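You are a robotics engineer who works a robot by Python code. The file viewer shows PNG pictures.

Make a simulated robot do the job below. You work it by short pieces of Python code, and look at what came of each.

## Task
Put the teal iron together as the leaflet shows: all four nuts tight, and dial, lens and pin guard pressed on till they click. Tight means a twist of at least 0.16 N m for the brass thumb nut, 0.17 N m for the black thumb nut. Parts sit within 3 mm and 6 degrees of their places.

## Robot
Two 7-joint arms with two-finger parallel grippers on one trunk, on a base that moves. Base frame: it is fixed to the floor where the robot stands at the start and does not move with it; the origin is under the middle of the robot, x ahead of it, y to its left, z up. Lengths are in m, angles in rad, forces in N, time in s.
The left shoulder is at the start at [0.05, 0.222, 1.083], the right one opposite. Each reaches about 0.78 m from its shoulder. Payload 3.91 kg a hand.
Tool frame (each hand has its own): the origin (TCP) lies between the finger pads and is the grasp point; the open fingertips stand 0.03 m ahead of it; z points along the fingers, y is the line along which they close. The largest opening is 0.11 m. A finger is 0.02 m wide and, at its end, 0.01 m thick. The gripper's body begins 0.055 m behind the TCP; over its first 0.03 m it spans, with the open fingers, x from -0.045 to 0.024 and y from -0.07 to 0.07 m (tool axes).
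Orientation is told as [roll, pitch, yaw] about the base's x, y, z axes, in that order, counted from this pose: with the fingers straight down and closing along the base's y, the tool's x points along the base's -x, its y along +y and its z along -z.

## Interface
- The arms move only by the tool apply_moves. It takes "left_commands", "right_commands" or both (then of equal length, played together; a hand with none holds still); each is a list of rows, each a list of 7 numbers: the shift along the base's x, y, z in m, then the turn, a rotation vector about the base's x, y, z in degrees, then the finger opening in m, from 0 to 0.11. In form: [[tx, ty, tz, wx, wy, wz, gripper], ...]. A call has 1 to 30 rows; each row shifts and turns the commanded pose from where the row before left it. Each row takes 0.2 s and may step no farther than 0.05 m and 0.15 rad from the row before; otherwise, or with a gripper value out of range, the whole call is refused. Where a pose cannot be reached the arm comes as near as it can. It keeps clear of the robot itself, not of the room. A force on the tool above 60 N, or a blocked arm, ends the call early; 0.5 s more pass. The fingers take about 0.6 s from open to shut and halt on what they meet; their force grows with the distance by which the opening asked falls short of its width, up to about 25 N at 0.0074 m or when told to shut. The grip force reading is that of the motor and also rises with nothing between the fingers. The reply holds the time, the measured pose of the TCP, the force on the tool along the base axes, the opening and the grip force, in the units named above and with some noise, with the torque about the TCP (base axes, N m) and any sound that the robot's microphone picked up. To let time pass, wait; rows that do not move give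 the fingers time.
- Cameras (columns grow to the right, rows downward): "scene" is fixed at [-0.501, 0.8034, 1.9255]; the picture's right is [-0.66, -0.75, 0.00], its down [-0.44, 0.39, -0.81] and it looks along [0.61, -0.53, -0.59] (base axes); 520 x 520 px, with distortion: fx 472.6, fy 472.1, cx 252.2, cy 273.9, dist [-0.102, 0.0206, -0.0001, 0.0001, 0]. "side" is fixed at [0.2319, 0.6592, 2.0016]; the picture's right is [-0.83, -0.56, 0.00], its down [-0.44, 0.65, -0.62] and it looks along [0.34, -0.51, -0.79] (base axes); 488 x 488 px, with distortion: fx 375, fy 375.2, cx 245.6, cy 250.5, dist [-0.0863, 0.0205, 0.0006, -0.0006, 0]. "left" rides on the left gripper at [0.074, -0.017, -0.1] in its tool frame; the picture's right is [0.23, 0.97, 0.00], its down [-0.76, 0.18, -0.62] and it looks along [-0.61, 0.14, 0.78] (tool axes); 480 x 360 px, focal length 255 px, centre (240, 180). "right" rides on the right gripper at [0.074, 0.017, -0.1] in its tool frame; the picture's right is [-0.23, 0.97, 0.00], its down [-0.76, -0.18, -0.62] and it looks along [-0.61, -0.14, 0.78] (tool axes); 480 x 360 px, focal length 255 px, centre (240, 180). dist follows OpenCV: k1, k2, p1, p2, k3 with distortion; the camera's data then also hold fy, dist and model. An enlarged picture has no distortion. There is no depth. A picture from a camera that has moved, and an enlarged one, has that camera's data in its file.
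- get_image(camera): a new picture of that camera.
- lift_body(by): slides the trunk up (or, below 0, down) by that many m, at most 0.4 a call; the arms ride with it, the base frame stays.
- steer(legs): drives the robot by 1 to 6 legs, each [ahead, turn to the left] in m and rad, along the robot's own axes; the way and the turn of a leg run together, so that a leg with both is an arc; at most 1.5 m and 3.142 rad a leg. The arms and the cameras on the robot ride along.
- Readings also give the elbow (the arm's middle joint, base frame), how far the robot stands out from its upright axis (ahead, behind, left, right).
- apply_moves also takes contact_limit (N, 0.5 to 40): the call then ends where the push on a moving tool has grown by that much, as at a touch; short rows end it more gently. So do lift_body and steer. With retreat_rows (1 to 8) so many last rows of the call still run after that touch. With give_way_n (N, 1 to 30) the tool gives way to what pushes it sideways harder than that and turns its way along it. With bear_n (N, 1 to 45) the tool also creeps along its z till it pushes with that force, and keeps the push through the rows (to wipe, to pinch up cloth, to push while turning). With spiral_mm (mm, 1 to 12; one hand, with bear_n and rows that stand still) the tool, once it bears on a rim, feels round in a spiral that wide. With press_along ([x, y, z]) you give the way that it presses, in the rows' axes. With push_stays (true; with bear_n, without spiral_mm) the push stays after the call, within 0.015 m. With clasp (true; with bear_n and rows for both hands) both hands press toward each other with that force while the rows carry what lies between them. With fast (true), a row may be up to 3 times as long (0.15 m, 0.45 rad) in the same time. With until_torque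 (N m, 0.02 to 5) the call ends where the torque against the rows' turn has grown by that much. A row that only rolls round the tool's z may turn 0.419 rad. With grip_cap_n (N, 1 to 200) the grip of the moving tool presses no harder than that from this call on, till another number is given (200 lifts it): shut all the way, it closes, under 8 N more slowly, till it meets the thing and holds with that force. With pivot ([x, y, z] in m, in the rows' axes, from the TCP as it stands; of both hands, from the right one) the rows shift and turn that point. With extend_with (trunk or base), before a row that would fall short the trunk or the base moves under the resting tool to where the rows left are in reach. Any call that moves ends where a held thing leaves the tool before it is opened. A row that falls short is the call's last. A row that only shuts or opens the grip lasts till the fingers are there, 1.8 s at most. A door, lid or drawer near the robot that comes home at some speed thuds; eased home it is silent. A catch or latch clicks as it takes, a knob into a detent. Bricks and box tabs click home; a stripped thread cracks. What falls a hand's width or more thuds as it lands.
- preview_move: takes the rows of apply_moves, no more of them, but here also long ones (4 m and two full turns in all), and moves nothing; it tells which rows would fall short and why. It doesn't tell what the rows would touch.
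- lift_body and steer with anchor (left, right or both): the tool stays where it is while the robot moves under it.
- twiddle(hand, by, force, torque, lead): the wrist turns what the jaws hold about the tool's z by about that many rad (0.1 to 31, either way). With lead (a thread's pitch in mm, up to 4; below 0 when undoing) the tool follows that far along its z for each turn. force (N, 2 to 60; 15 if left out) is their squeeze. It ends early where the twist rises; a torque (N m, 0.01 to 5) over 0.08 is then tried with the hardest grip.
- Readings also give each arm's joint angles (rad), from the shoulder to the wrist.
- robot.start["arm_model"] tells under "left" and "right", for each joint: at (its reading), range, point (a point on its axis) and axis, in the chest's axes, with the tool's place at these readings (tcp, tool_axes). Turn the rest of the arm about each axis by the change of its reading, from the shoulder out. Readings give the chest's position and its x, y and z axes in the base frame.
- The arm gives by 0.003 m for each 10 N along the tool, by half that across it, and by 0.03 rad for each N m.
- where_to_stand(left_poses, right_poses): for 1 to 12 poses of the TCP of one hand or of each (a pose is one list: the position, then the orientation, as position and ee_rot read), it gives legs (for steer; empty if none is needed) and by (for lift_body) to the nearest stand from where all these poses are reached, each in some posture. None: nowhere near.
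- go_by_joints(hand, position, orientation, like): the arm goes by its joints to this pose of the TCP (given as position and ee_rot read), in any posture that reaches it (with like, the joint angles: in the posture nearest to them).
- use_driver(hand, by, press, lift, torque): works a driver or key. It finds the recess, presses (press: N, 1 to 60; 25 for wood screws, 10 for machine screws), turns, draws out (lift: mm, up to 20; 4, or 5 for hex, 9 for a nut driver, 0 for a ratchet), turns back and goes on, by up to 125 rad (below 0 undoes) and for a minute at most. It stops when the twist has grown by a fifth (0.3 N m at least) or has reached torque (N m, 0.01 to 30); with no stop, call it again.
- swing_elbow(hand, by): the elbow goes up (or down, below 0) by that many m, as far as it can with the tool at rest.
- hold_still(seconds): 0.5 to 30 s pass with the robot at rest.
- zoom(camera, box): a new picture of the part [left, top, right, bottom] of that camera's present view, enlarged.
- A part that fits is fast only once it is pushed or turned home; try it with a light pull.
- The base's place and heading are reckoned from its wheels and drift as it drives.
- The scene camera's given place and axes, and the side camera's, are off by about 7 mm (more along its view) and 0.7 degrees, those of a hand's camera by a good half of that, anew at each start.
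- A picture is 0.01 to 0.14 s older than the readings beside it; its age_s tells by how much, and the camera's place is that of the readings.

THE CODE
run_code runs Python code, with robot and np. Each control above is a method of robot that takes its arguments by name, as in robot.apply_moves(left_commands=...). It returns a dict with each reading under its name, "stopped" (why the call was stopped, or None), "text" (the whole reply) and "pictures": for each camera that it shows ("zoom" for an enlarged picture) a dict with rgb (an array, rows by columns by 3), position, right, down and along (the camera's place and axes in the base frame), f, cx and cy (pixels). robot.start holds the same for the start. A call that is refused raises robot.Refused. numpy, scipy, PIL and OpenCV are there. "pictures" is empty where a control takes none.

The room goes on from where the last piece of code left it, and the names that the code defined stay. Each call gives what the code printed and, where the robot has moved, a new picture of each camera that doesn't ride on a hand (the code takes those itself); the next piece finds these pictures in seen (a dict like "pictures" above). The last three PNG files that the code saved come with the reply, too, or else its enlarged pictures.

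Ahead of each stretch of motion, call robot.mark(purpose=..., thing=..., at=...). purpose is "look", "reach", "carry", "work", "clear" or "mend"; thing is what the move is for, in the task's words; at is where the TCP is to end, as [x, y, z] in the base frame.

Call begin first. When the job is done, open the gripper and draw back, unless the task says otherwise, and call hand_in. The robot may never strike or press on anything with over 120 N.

Request:
begin()

```text
The code runs in /workdir/runs/start0.
time_s: 0.0
left_position: [0.4339, 0.2026, 1.1209]
left_ee_rot: [0.001, 0.0, 0.001]
left_force: [0.1, -0.4, 1.0]
left_torque: [-0.02, 0.0, 0.02]
left_finger_gap: 0.1102
left_grasp_force: 0.1
left_joint angles: [1.986, 0.709, -1.393, 1.552, 1.908, -2.011, 0.949]
left_elbow: [0.2664, 0.3989, 1.1831]
right_position: [0.3942, -0.0893, 1.1137]
right_ee_rot: [0.0, -0.001, -0.001]
right_force: [0.2, -0.1, 0.6]
right_torque: [0.0, -0.02, 0.01]
right_finger_gap: 0.1101
right_grasp_force: 0.1
right_joint angles: [1.887, 0.445, -1.229, 1.635, 1.918, -2.011, 1.318]
right_elbow: [0.31, -0.3294, 1.1711]
trunk travel left (down, up): [-0.325, 0.157]
robot x, y, heading: [-0.0001, -0.0037, 0.0]
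stands out: [0.48, 0.293, 0.468, 0.401]
chest position: [0.0005, -0.0005, 1.083]
chest axes: [[1.0, 0.0, 0.0], [0.0, 1.0, 0.0], [0.0, 0.0, 1.0]]
at 0 s; pictures: scene, side
```

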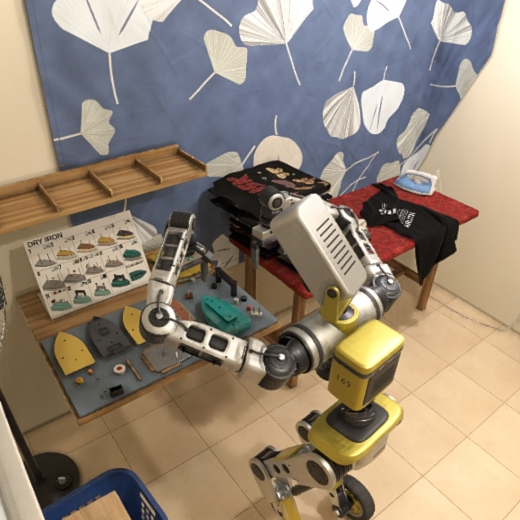

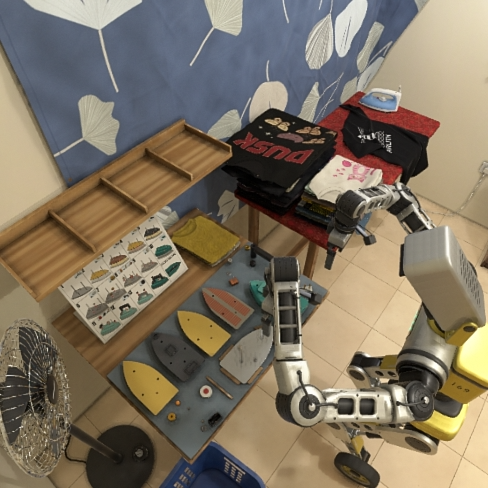

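```python
from PIL import Image
def save(p,name):
    Image.fromarray(p['rgb'].astype('uint8')).save(name)
print(robot.start.keys())
r=robot.zoom(camera='scene',box=[15,200,160,325]); save(r['pictures']['zoom'],'a.png'); print(r['text'])
r=robot.zoom(camera='side',box=[50,210,195,345]); save(r['pictures']['zoom'],'b.png')
r=robot.zoom(camera='side',box=[100,240,330,470]); save(r['pictures']['zoom'],'c.png')
print(r['pictures']['zoom']['rgb'].shape)
print(robot.start['arm_model'])
```

```text
dict_keys(['stopped', 'text', 'time_s', 'left_position', 'left_ee_rot', 'left_force', 'left_torque', 'left_finger_gap', 'left_grasp_force', 'left_joint angles', 'left_elbow', 'right_position', 'right_ee_rot', 'right_force', 'right_torque', 'right_finger_gap', 'right_grasp_force', 'right_joint angles', 'right_elbow', 'trunk travel left (down, up)', 'robot x, y, heading', 'stands out', 'chest position', 'chest axes', 'pictures', 'arm_model'])
3.43 times; it has an f, cx and cy of its own
(488, 488, 3)
{'left': {'at': [1.98549, 0.70825, -1.39312, 1.55212, 1.90677, -2.0101, 0.94928], 'range': [[-1.15192, 2.96706], [-0.40143, 2.56563], [-2.56563, 2.56563], [0.03491, 2.51327], [-2.86234, 2.86234], [-2.00713, 2.00713], [-3.00197, 3.00197]], 'point': [[0.05, 0.1578, 0.0], [0.05, 0.2222, 0.0], [0.1121, 0.2803, 0.0273], [0.2672, 0.4009, 0.0995], [0.3295, 0.3464, 0.1446], [0.4328, 0.2024, 0.2279], [0.4328, 0.2024, 0.1729]], 'axis': [[0.0, -1.0, 0.0], [-0.403, 0.0, 0.9152], [-0.6951, -0.6505, -0.3061], [0.5018, -0.1342, -0.8545], [-0.5277, 0.7352, -0.4254], [-0.8125, -0.583, 0.0003], [0.0002, 0.0003, 1.0]], 'slides': [False, False, False, False, False, False, False], 'tcp': [0.4328, 0.2024, 0.0379], 'tool_axes': [[-1.0, -0.0009, 0.0002], [-0.0009, 1.0, -0.0003], [-0.0002, -0.0003, -1.0]]}, 'right':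 {'at': [1.88618, 0.44541, -1.22941, 1.63502, 1.91759, -2.00992, 1.3179], 'range': [[-1.15192, 2.96706], [-0.40143, 2.56563], [-2.56563, 2.56563], [0.03491, 2.51327], [-2.86234, 2.86234], [-2.00713, 2.00713], [-3.00197, 3.00197]], 'point': [[0.05, -0.1578, 0.0], [0.05, -0.2222, 0.0], [0.1266, -0.2607, 0.025], [0.311, -0.3334, 0.0922], [0.3493, -0.2602, 0.1375], [0.3937, -0.0886, 0.2208], [0.3937, -0.0886, 0.1658]], 'axis': [[0.0, -1.0, 0.0], [0.3101, 0.0, -0.9507], [0.858, -0.4308, 0.2799], [-0.4293, -0.3021, 0.8511], [0.2264, 0.8763, 0.4253], [0.9682, -0.2503, 0.0001], [0.0002, 0.0001, -1.0]], 'slides': [False, False, False, False, False, False, False], 'tcp': [0.3937, -0.0886, 0.0308], 'tool_axes': [[-1.0, 0.0001, -0.0002], [0.0001, 1.0, 0.0001], [0.0002, 0.0001, -1.0]]}}
at 0 s; pictures: a.png, b.png, c.png
```

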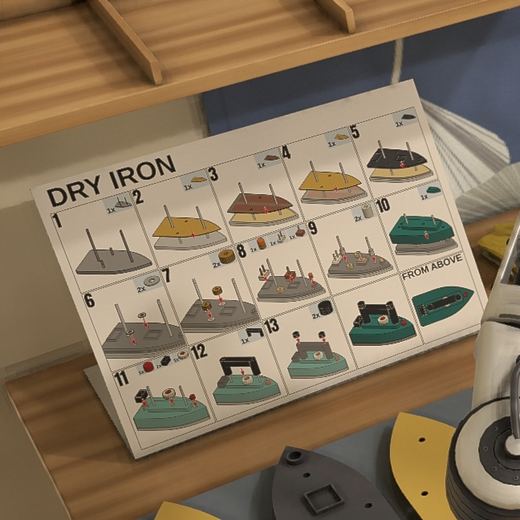

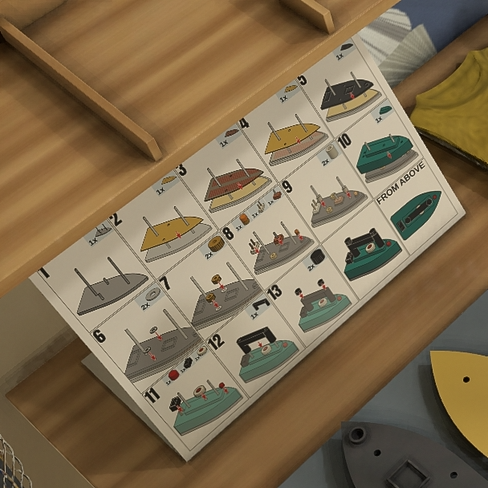

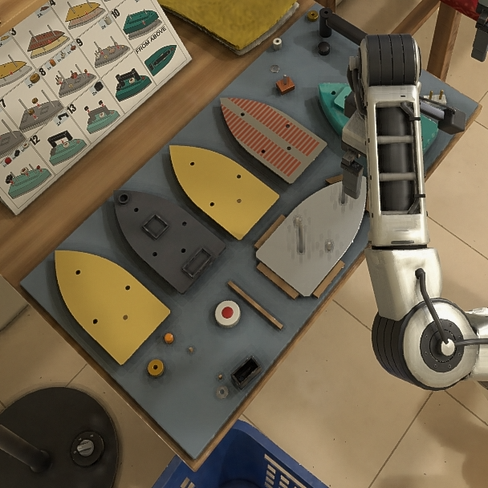

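```python
import cv2
def zoom(cam,box,name=None,up=1):
    r=robot.zoom(camera=cam,box=[int(b) for b in box]); p=r['pictures']['zoom']
    if name:
        im=p['rgb'].astype('uint8')
        if up!=1: im=cv2.resize(im,None,fx=up,fy=up,interpolation=cv2.INTER_CUBIC)
        Image.fromarray(im).save(name)
    return p
zoom('scene',[22,232,97,307],'a.png',2)
zoom('scene',[72,215,147,290],'b.png',2)
zoom('scene',[40,262,115,337],'c.png',2)
```

```text
at 0 s; pictures: a.png, b.png, c.png
```

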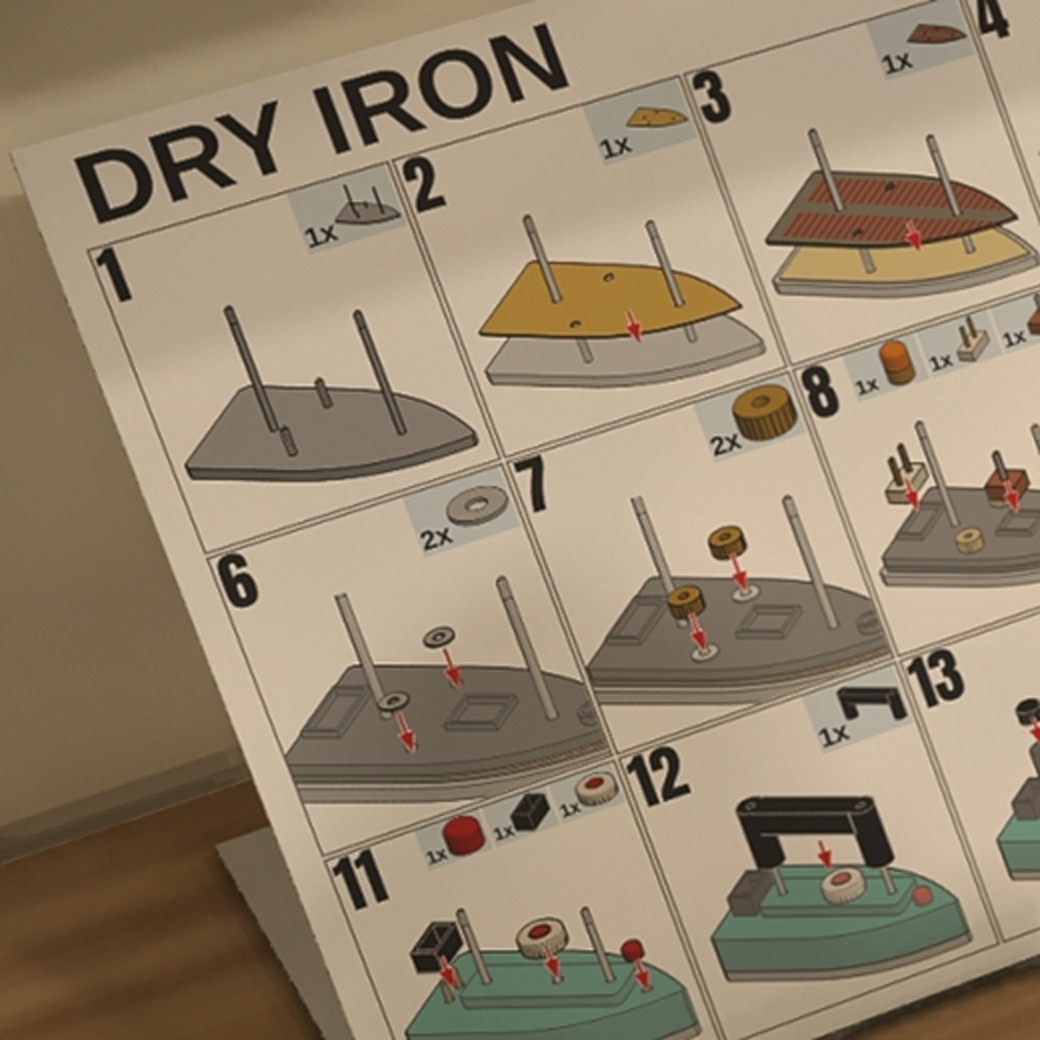

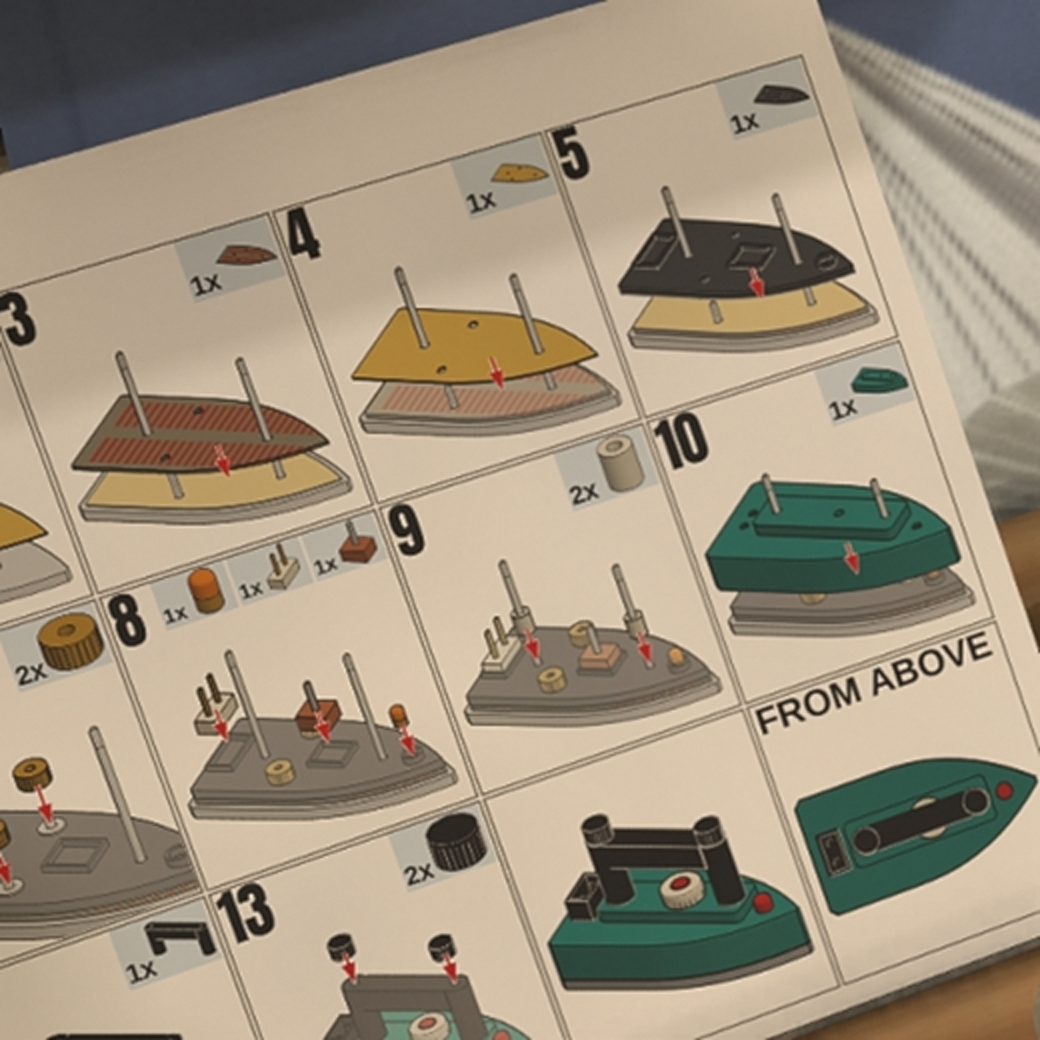

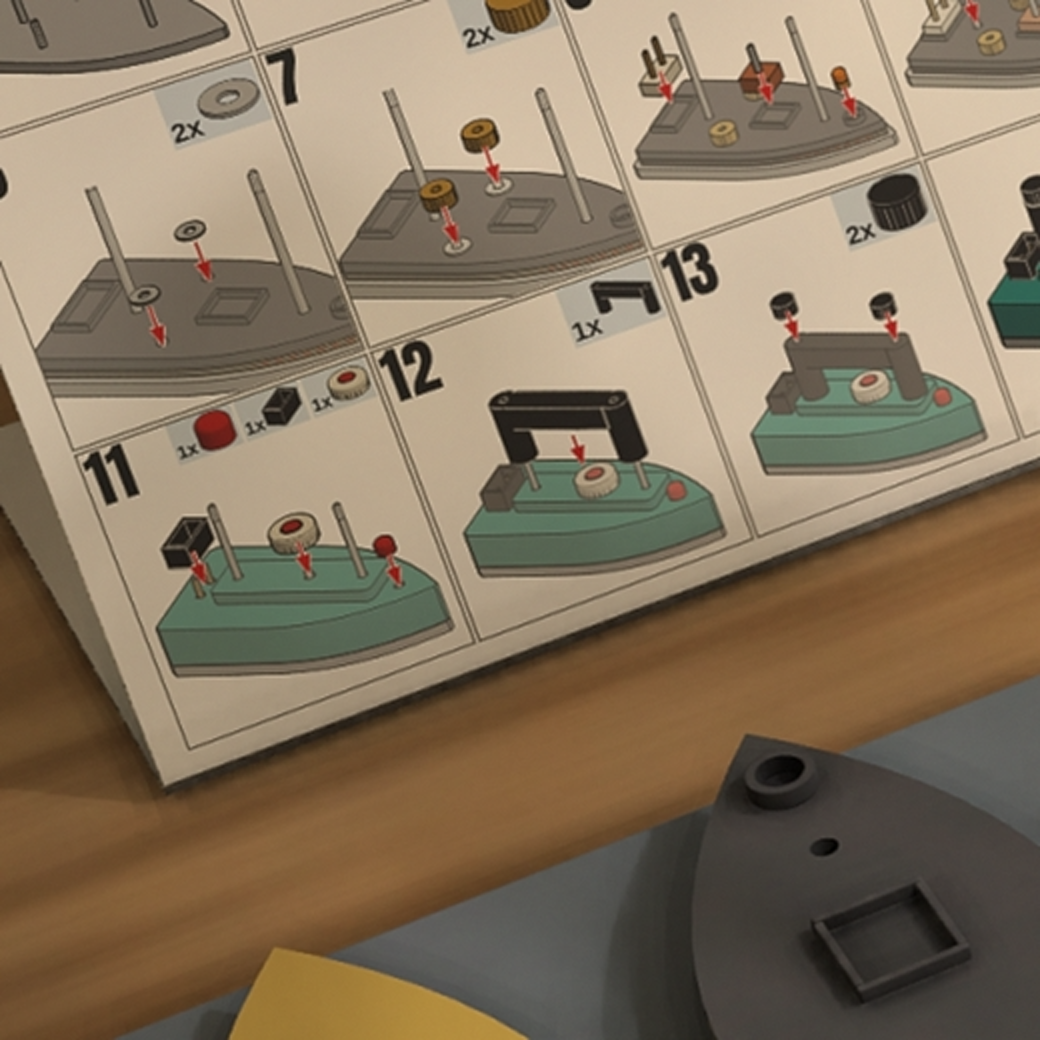

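```python
zoom('scene',[35,310,165,440],'a.png',2)
zoom('scene',[160,245,290,375],'b.png',2)
zoom('side',[205,235,335,365],'c.png',2)
```

```text
at 0 s; pictures: a.png, b.png, c.png
```

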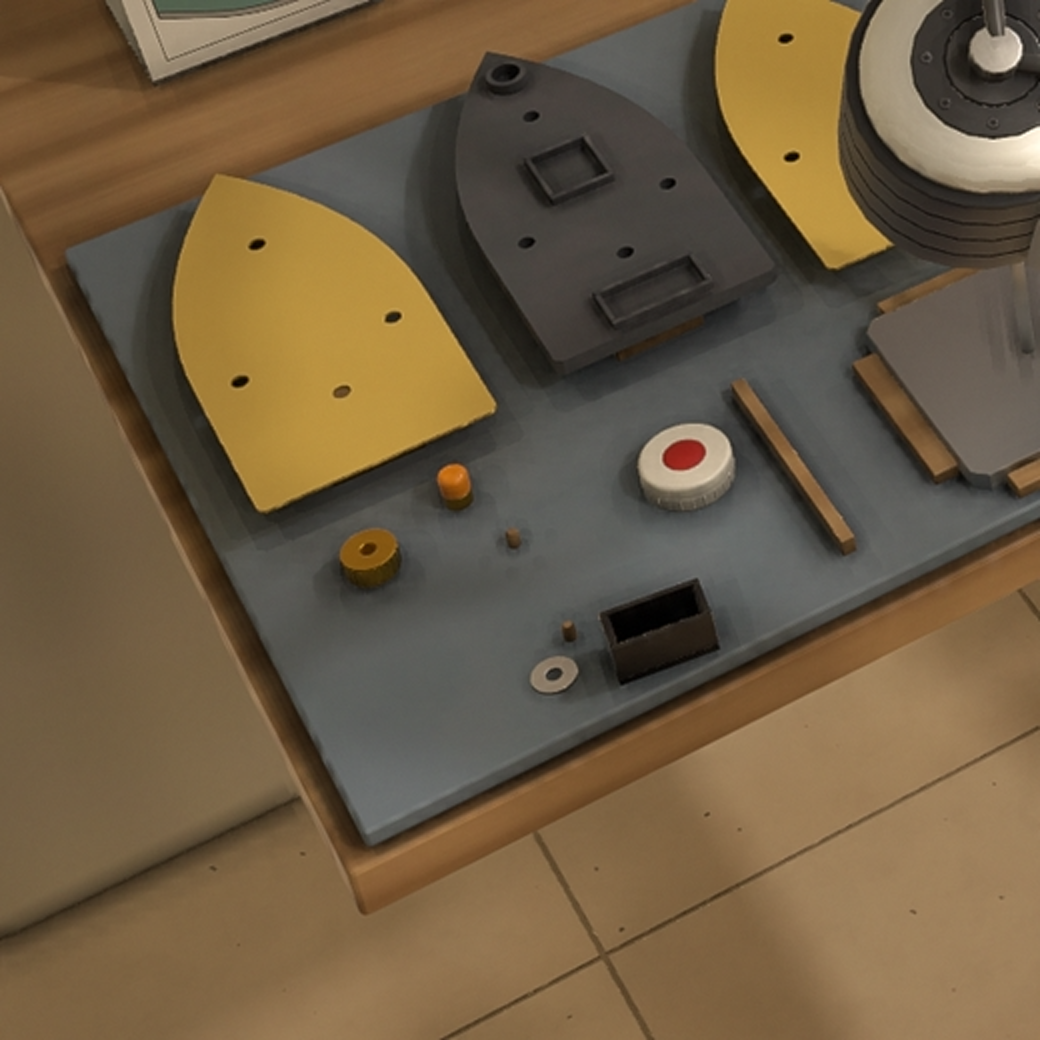

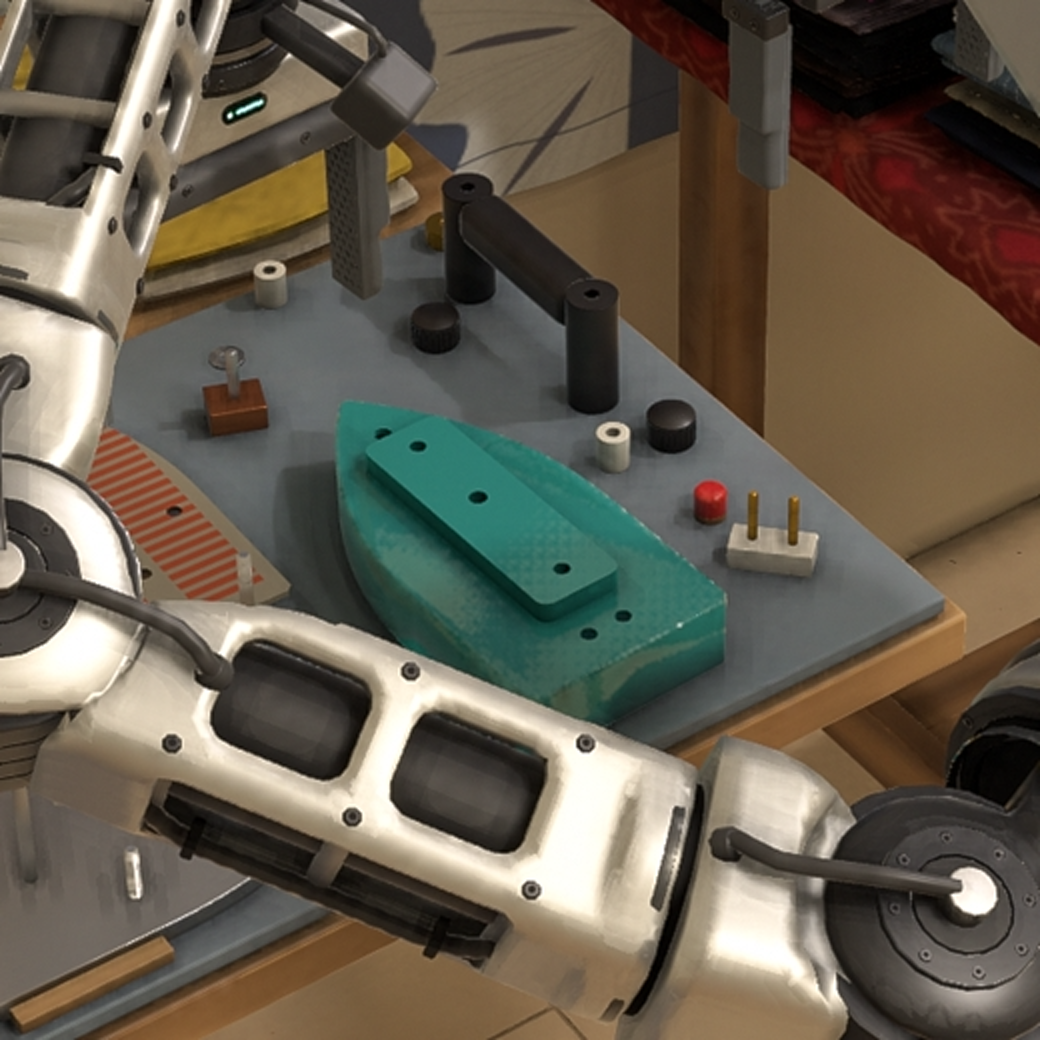

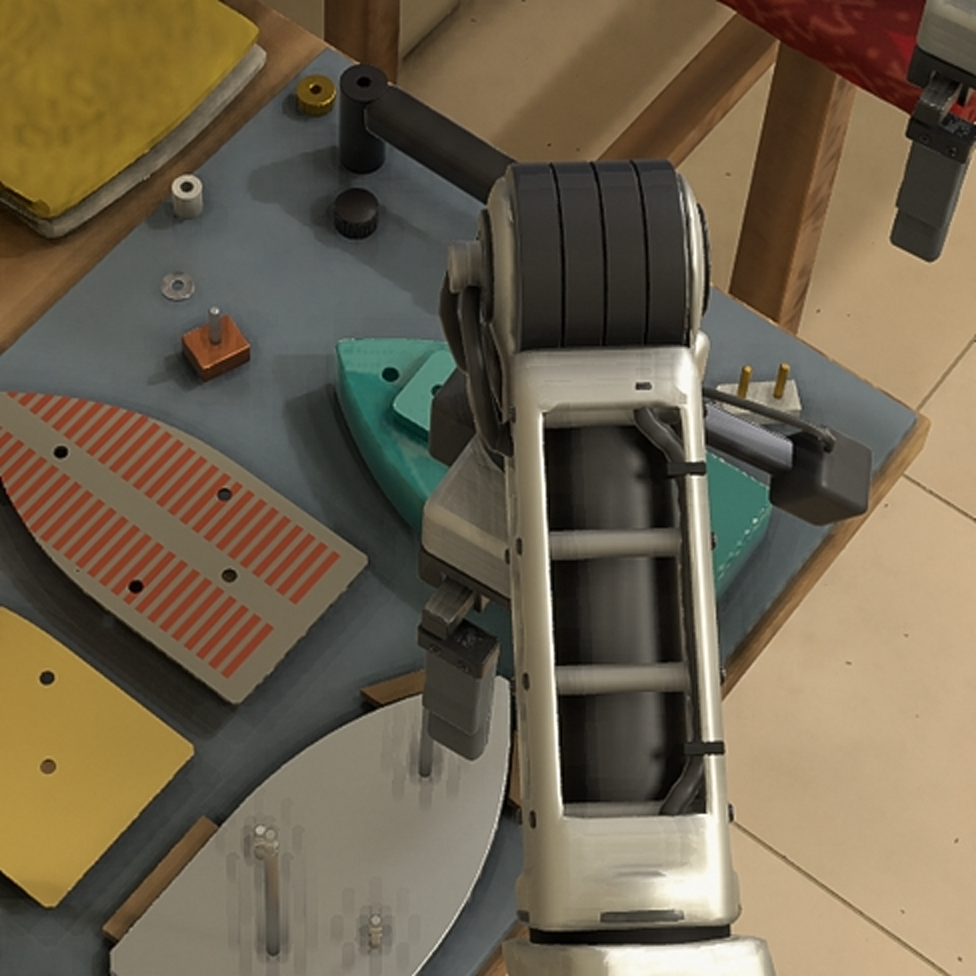

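```python
def pic(cam,name=None,up=1):
    r=robot.get_image(camera=cam); p=r['pictures'][cam]
    if name:
        im=p['rgb'].astype('uint8')
        if up!=1: im=cv2.resize(im,None,fx=up,fy=up,interpolation=cv2.INTER_CUBIC)
        Image.fromarray(im).save(name)
    return p
L0=pic('left','a.png',2); R0=pic('right','b.png',2)
print({k:v for k,v in L0.items() if k!='rgb'})
print({k:v for k,v in R0.items() if k!='rgb'})
print({k:v for k,v in robot.start['pictures']['side'].items() if k!='rgb'})
zoom('side',[140,335,270,465],'c.png',2)
```

```text
{'position': array([0.3595, 0.1852, 1.2217]), 'right': array([-2.277e-01,  9.738e-01,  1.000e-04]), 'down': array([0.7614, 0.178 , 0.6234]), 'along': array([ 0.607 ,  0.142 , -0.7819]), 'f': 255.2, 'cx': 240.0, 'cy': 180.0, 'age_s': 0.037}
{'position': array([ 0.3193, -0.0713,  1.2143]), 'right': array([2.286e-01, 9.735e-01, 9.000e-04]), 'down': array([ 0.7618, -0.1795,  0.6224]), 'along': array([ 0.6061, -0.1417, -0.7827]), 'f': 255.2, 'cx': 240.0, 'cy': 180.0, 'age_s': 0.037}
{'position': array([0.2319, 0.6592, 2.0016]), 'right': array([-0.8317, -0.5553,  0.    ]), 'down': array([-0.4364,  0.6536, -0.6184]), 'along': array([ 0.3434, -0.5143, -0.7859]), 'f': 375.0, 'cx': 245.6, 'cy': 250.5, 'fy': 375.2, 'dist': array([-0.0863,  0.0205,  0.0006, -0.0006,  0.    ]), 'model': 'radial', 'age_s': 0.062}
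at 0 s; pictures: a.png, b.png, c.png
```

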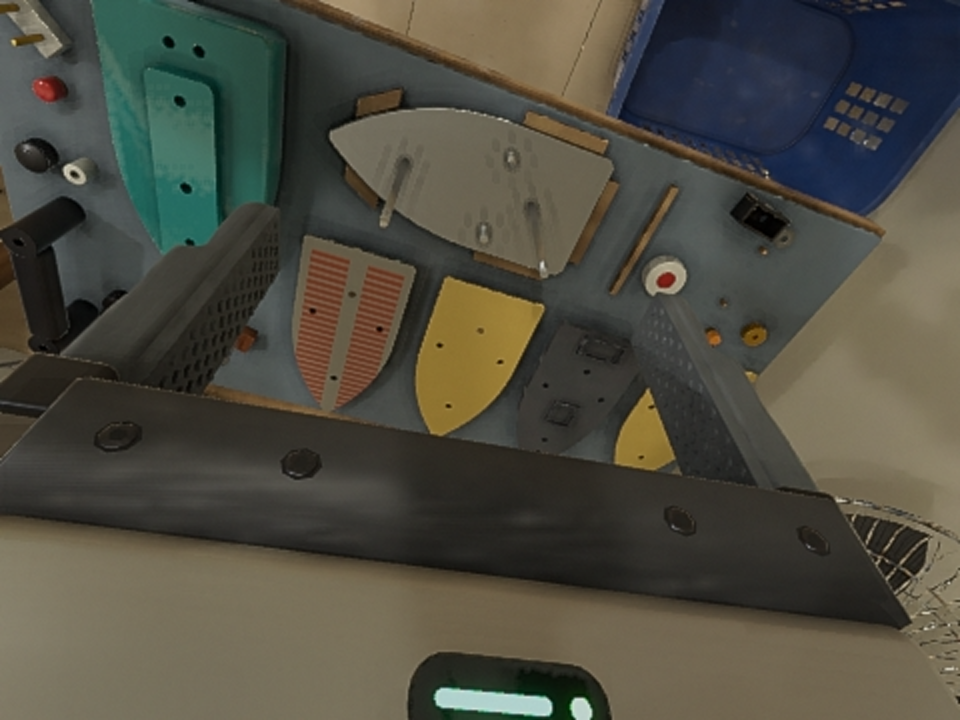

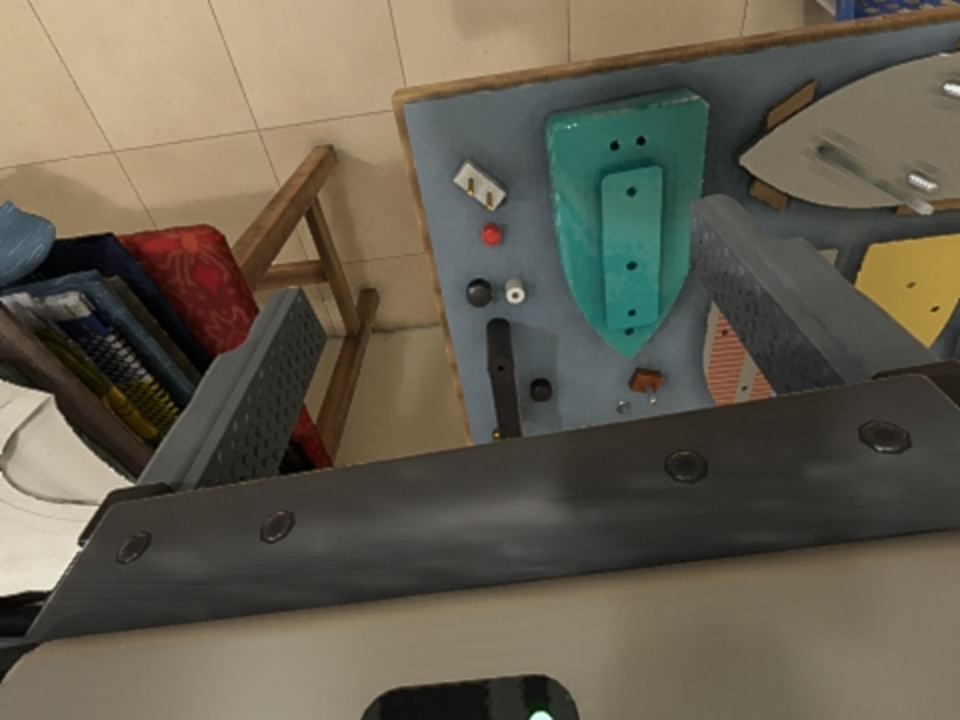

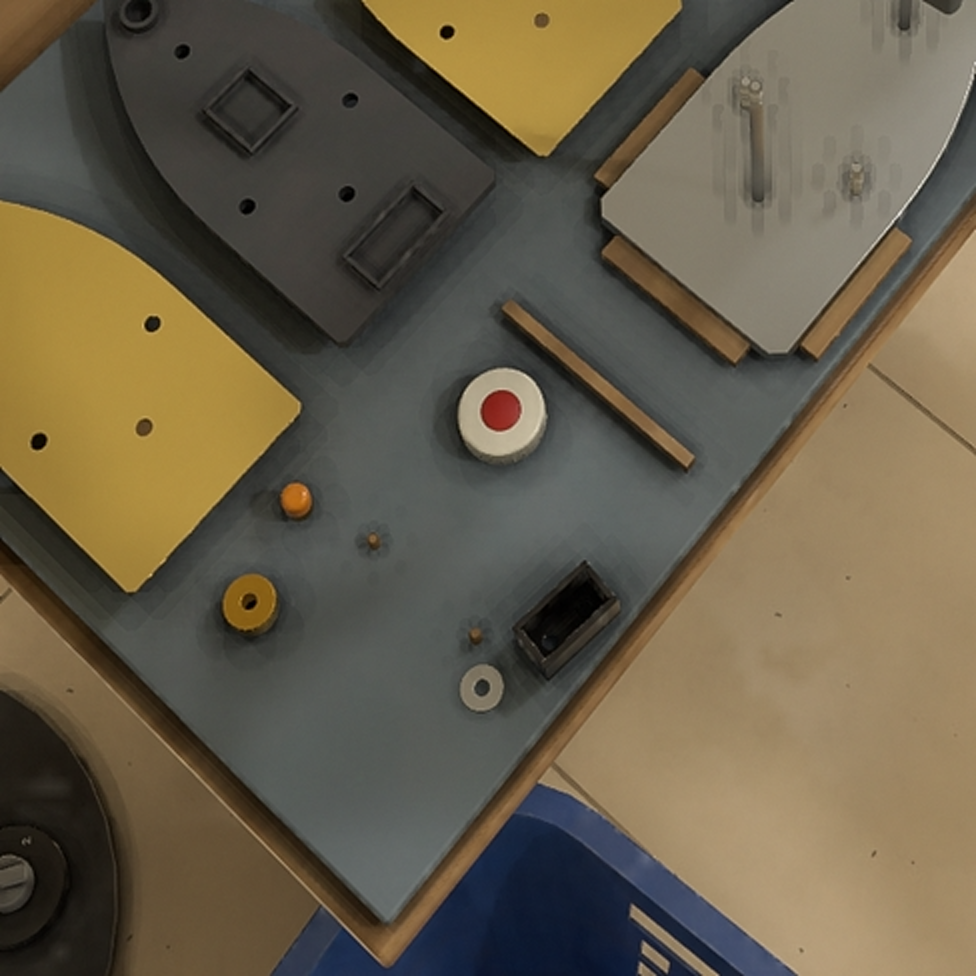

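```python
zoom('scene',[70,360,130,420],'a.png',2)
zoom('scene',[95,330,165,400],'b.png',2)
zoom('left',[280,70,420,190],'c.png',2)
```

```text
at 0 s; pictures: a.png, b.png, c.png
```

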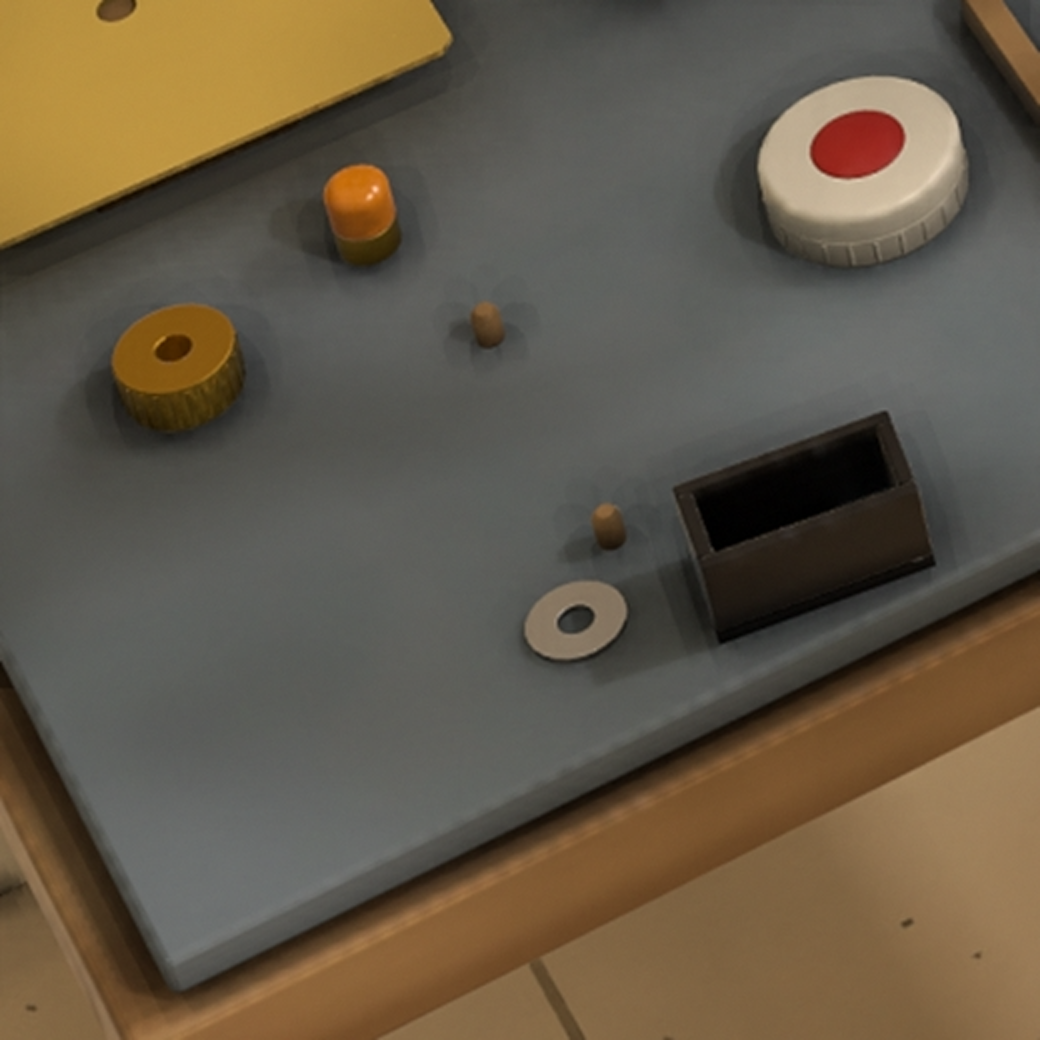

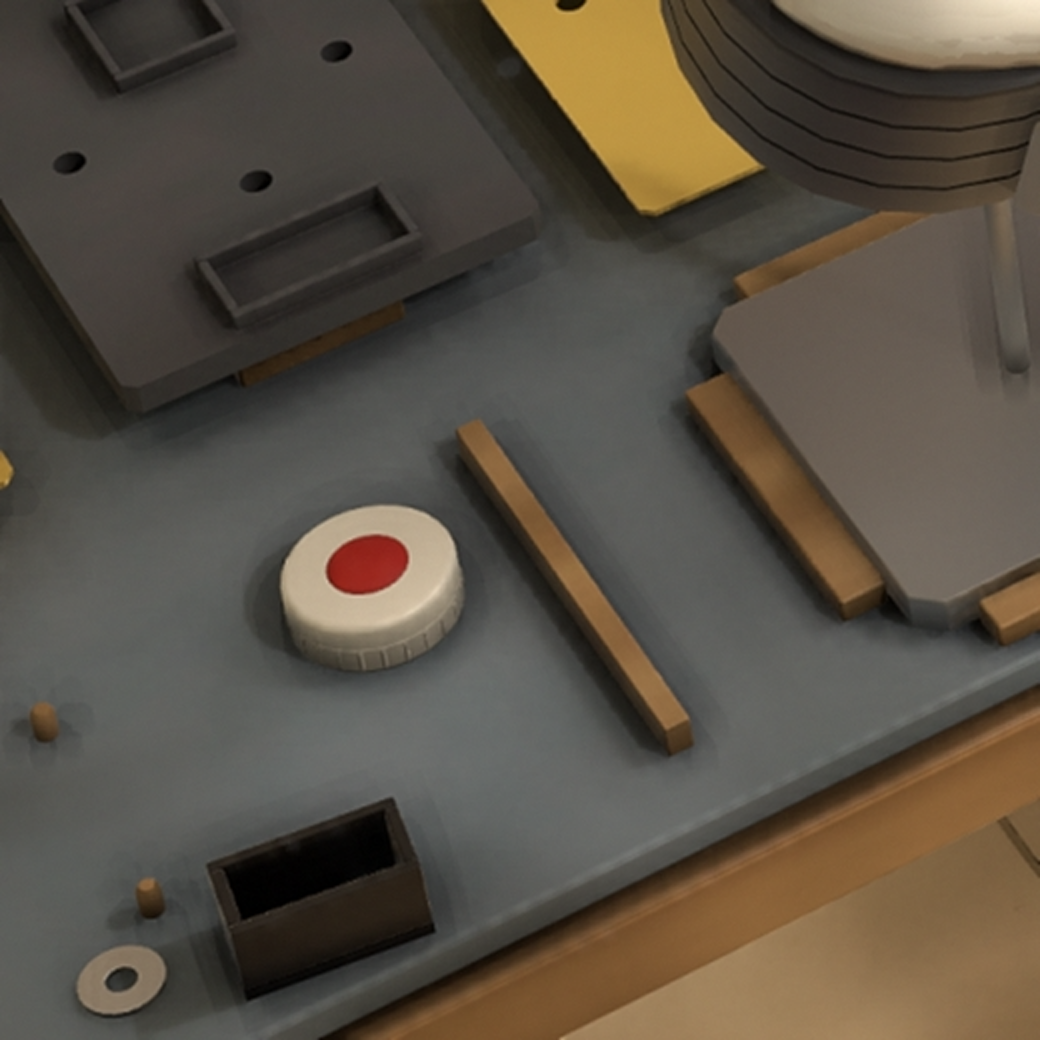

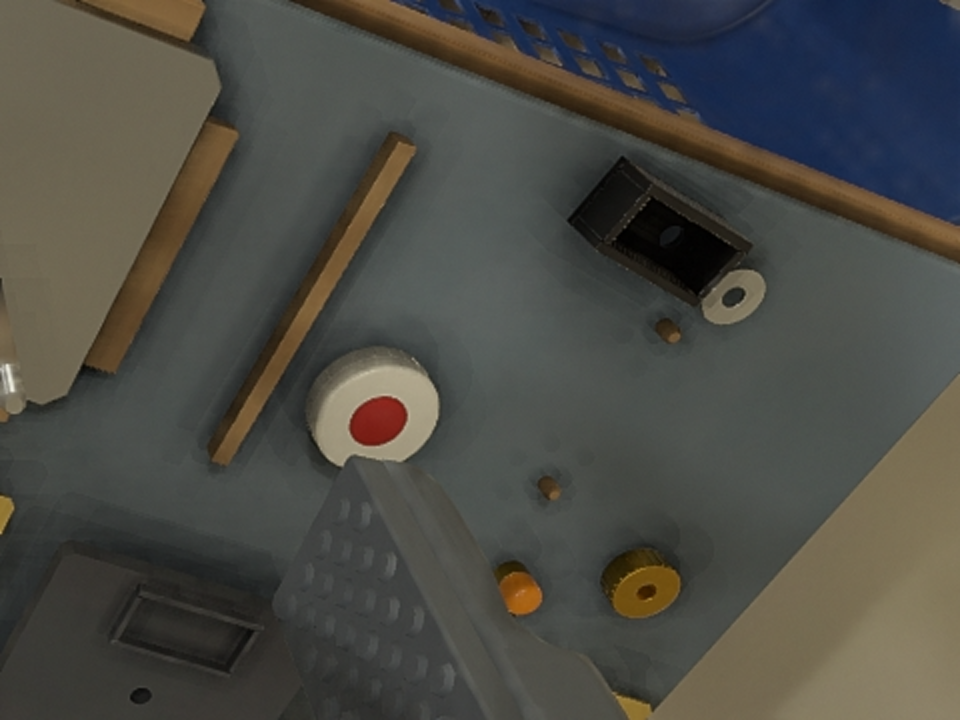

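```python
zoom('left',[155,30,325,158],'a.png',2)
zoom('right',[210,60,370,230],'b.png',2)
zoom('left',[135,105,335,235],'c.png',2)
```

```text
at 0 s; pictures: a.png, b.png, c.png
```

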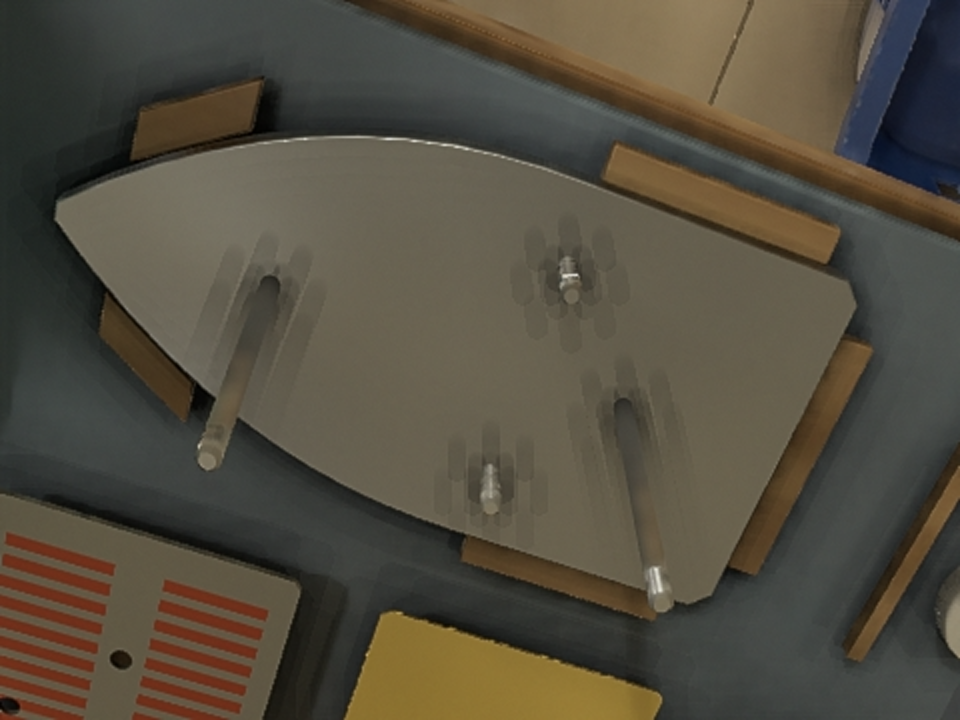

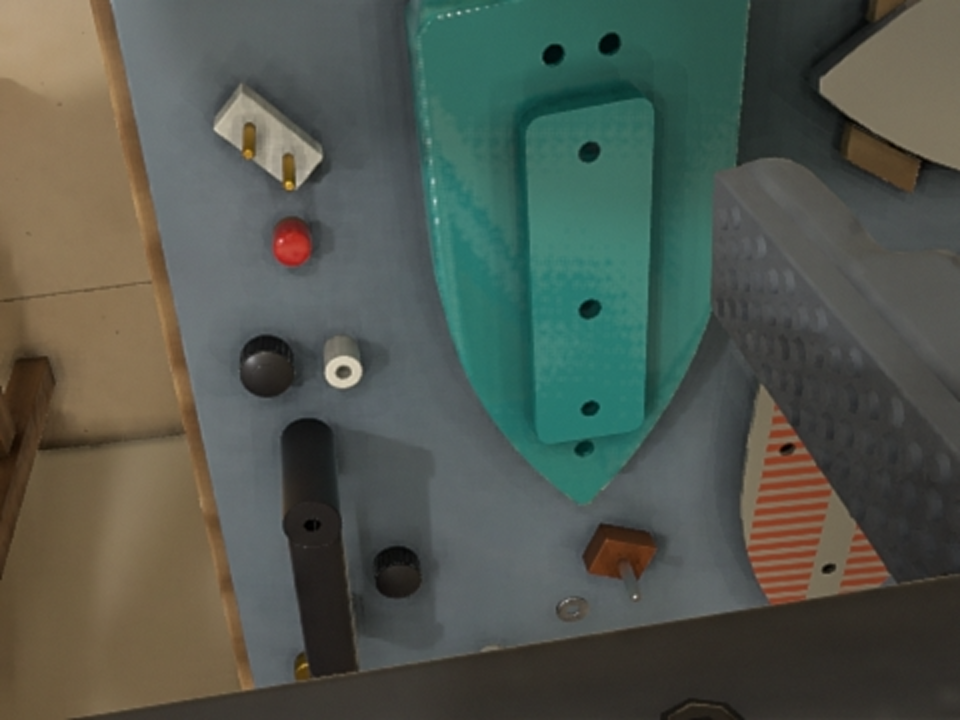

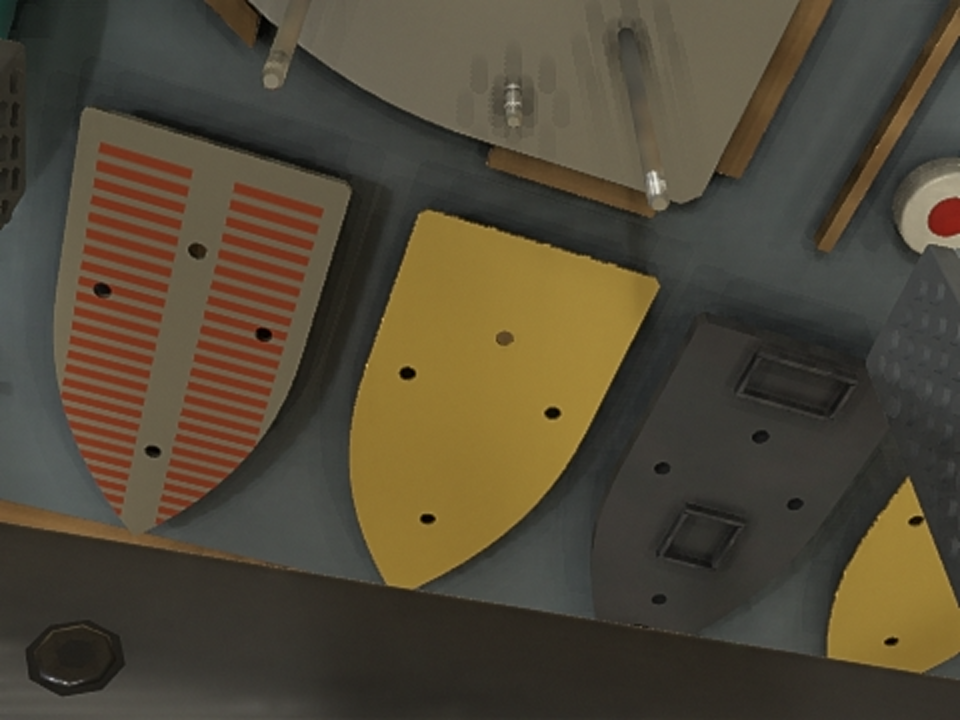

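```python
from scipy.spatial.transform import Rotation as Rot
from scipy.optimize import least_squares
np.set_printoptions(precision=4,suppress=True,linewidth=160)
PICS={}
def Z(key,cam,box,name=None,up=2):
    p=zoom(cam,box,name,up); p=dict(p); p['cam']=cam; p['up']=up; PICS[key]=p; return p
def camR(p): 
    M=np.array([p['right'],p['down'],p['along']],float).T
    U,S,Vt=np.linalg.svd(M); return U@Vt
def ndir(p,u,v):
    x=(u-p['cx'])/p['f']; y=(v-p['cy'])/p.get('fy',p['f'])
    if 'dist' in p and p['dist'] is not None:
        K=np.array([[p['f'],0,p['cx']],[0,p.get('fy',p['f']),p['cy']],[0,0,1.]])
        x,y=cv2.undistortPoints(np.array([[[u,v]]],float),K,np.array(p['dist'],float))[0,0]
    return np.array([x,y,1.])
def ray(p,u,v):
    d=camR(p)@ndir(p,u,v); return np.array(p['position'],float),d/np.linalg.norm(d)
def tri(rays):
    A=np.zeros((3,3));b=np.zeros(3)
    for o,d in rays:
        M=np.eye(3)-np.outer(d,d);A+=M;b+=M@o
    X=np.linalg.solve(A,b)
    return X,[float(np.linalg.norm(np.cross(X-o,d))) for o,d in rays]
for k,cam,box in [('sc1','scene',[35,310,165,440]),('sc2','scene',[160,245,290,375]),('sd1','side',[205,235,335,365]),('sd2','side',[140,335,270,465]),('sd3','side',[110,300,240,430]),
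   ('l1','left',[155,30,325,158]),('l2','left',[135,105,335,235]),('l3','left',[280,70,420,190]),('l4','left',[0,0,180,135]),('r1','right',[210,60,370,230]),('r2','right',[340,10,480,170])]:
    p=Z(k,cam,box); print(k,p['rgb'].shape,{a:b for a,b in p.items() if a not in('rgb',)})
def show(key,name,up=2):
    im=cv2.resize(PICS[key]['rgb'].astype('uint8'),None,fx=up,fy=up,interpolation=cv2.INTER_CUBIC); Image.fromarray(im).save(name)
show('sd3','a.png');show('l4','b.png');show('r2','c.png')
```

```text
sc1 (520, 520, 3) {'position': array([-0.501 ,  0.8034,  1.9255]), 'right': array([-0.6573, -0.7536,  0.    ]), 'down': array([-0.4423,  0.3858, -0.8096]), 'along': array([ 0.6102, -0.5322, -0.5869]), 'f': 1789.9, 'cx': 851.6, 'cy': -134.9, 'age_s': 0.083, 'cam': 'scene', 'up': 2}
sc2 (520, 520, 3) {'position': array([-0.501 ,  0.8034,  1.9255]), 'right': array([-0.6573, -0.7536,  0.    ]), 'down': array([-0.4423,  0.3858, -0.8096]), 'along': array([ 0.6102, -0.5322, -0.5869]), 'f': 1873.9, 'cx': 368.9, 'cy': 115.2, 'age_s': 0.083, 'cam': 'scene', 'up': 2}
sd1 (488, 488, 3) {'position': array([0.2319, 0.6592, 2.0016]), 'right': array([-0.8317, -0.5553,  0.    ]), 'down': array([-0.4364,  0.6536, -0.6184]), 'along': array([ 0.3434, -0.5143, -0.7859]), 'f': 1391.5, 'cx': 151.8, 'cy': 57.9, 'age_s': 0.062, 'cam': 'side', 'up': 2}
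sd2 (488, 488, 3) {'position': array([0.2319, 0.6592, 2.0016]), 'right': array([-0.8317, -0.5553,  0.    ]), 'down': array([-0.4364,  0.6536, -0.6184]), 'along': array([ 0.3434, -0.5143, -0.7859]), 'f': 1339.0, 'cx': 393.8, 'cy': -302.9, 'age_s': 0.062, 'cam': 'side', 'up': 2}
sd3 (488, 488, 3) {'position': array([0.2319, 0.6592, 2.0016]), 'right': array([-0.8317, -0.5553,  0.    ]), 'down': array([-0.4364,  0.6536, -0.6184]), 'along': array([ 0.3434, -0.5143, -0.7859]), 'f': 1354.9, 'cx': 506.0, 'cy': -179.2, 'age_s': 0.062, 'cam': 'side', 'up': 2}
l1 (360, 480, 3) {'position': array([0.3595, 0.1852, 1.2217]), 'right': array([-0.2277,  0.9738,  0.0001]), 'down': array([0.7614, 0.178 , 0.6234]), 'along': array([ 0.607 ,  0.142 , -0.7819]), 'f': 717.8, 'cx': 240.0, 'cy': 421.9, 'age_s': 0.037, 'cam': 'left', 'up': 2}
l2 (360, 480, 3) {'position': array([0.3595, 0.1852, 1.2217]), 'right': array([-0.2277,  0.9738,  0.0001]), 'down': array([0.7614, 0.178 , 0.6234]), 'along': array([ 0.607 ,  0.142 , -0.7819]), 'f': 612.5, 'cx': 252.0, 'cy': 204.0, 'age_s': 0.037, 'cam': 'left', 'up': 2}
l3 (360, 480, 3) {'position': array([0.3595, 0.1852, 1.2217]), 'right': array([-0.2277,  0.9738,  0.0001]), 'down': array([0.7614, 0.178 , 0.6234]), 'along': array([ 0.607 ,  0.142 , -0.7819]), 'f': 765.6, 'cx': -90.0, 'cy': 330.0, 'age_s': 0.037, 'cam': 'left', 'up': 2}
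l4 (360, 480, 3) {'position': array([0.3595, 0.1852, 1.2217]), 'right': array([-0.2277,  0.9738,  0.0001]), 'down': array([0.7614, 0.178 , 0.6234]), 'along': array([ 0.607 ,  0.142 , -0.7819]), 'f': 680.6, 'cx': 640.0, 'cy': 480.0, 'age_s': 0.037, 'cam': 'left', 'up': 2}
r1 (360, 480, 3) {'position': array([ 0.3193, -0.0713,  1.2143]), 'right': array([0.2286, 0.9735, 0.0009]), 'down': array([ 0.7618, -0.1795,  0.6224]), 'along': array([ 0.6061, -0.1417, -0.7827]), 'f': 540.4, 'cx': 134.1, 'cy': 254.1, 'age_s': 0.037, 'cam': 'right', 'up': 2}
r2 (360, 480, 3) {'position': array([ 0.3193, -0.0713,  1.2143]), 'right': array([0.2286, 0.9735, 0.0009]), 'down': array([ 0.7618, -0.1795,  0.6224]), 'along': array([ 0.6061, -0.1417, -0.7827]), 'f': 574.2, 'cx': -60.0, 'cy': 382.5, 'age_s': 0.037, 'cam': 'right', 'up': 2}
at 0 s; pictures: a.png, b.png, c.png
```

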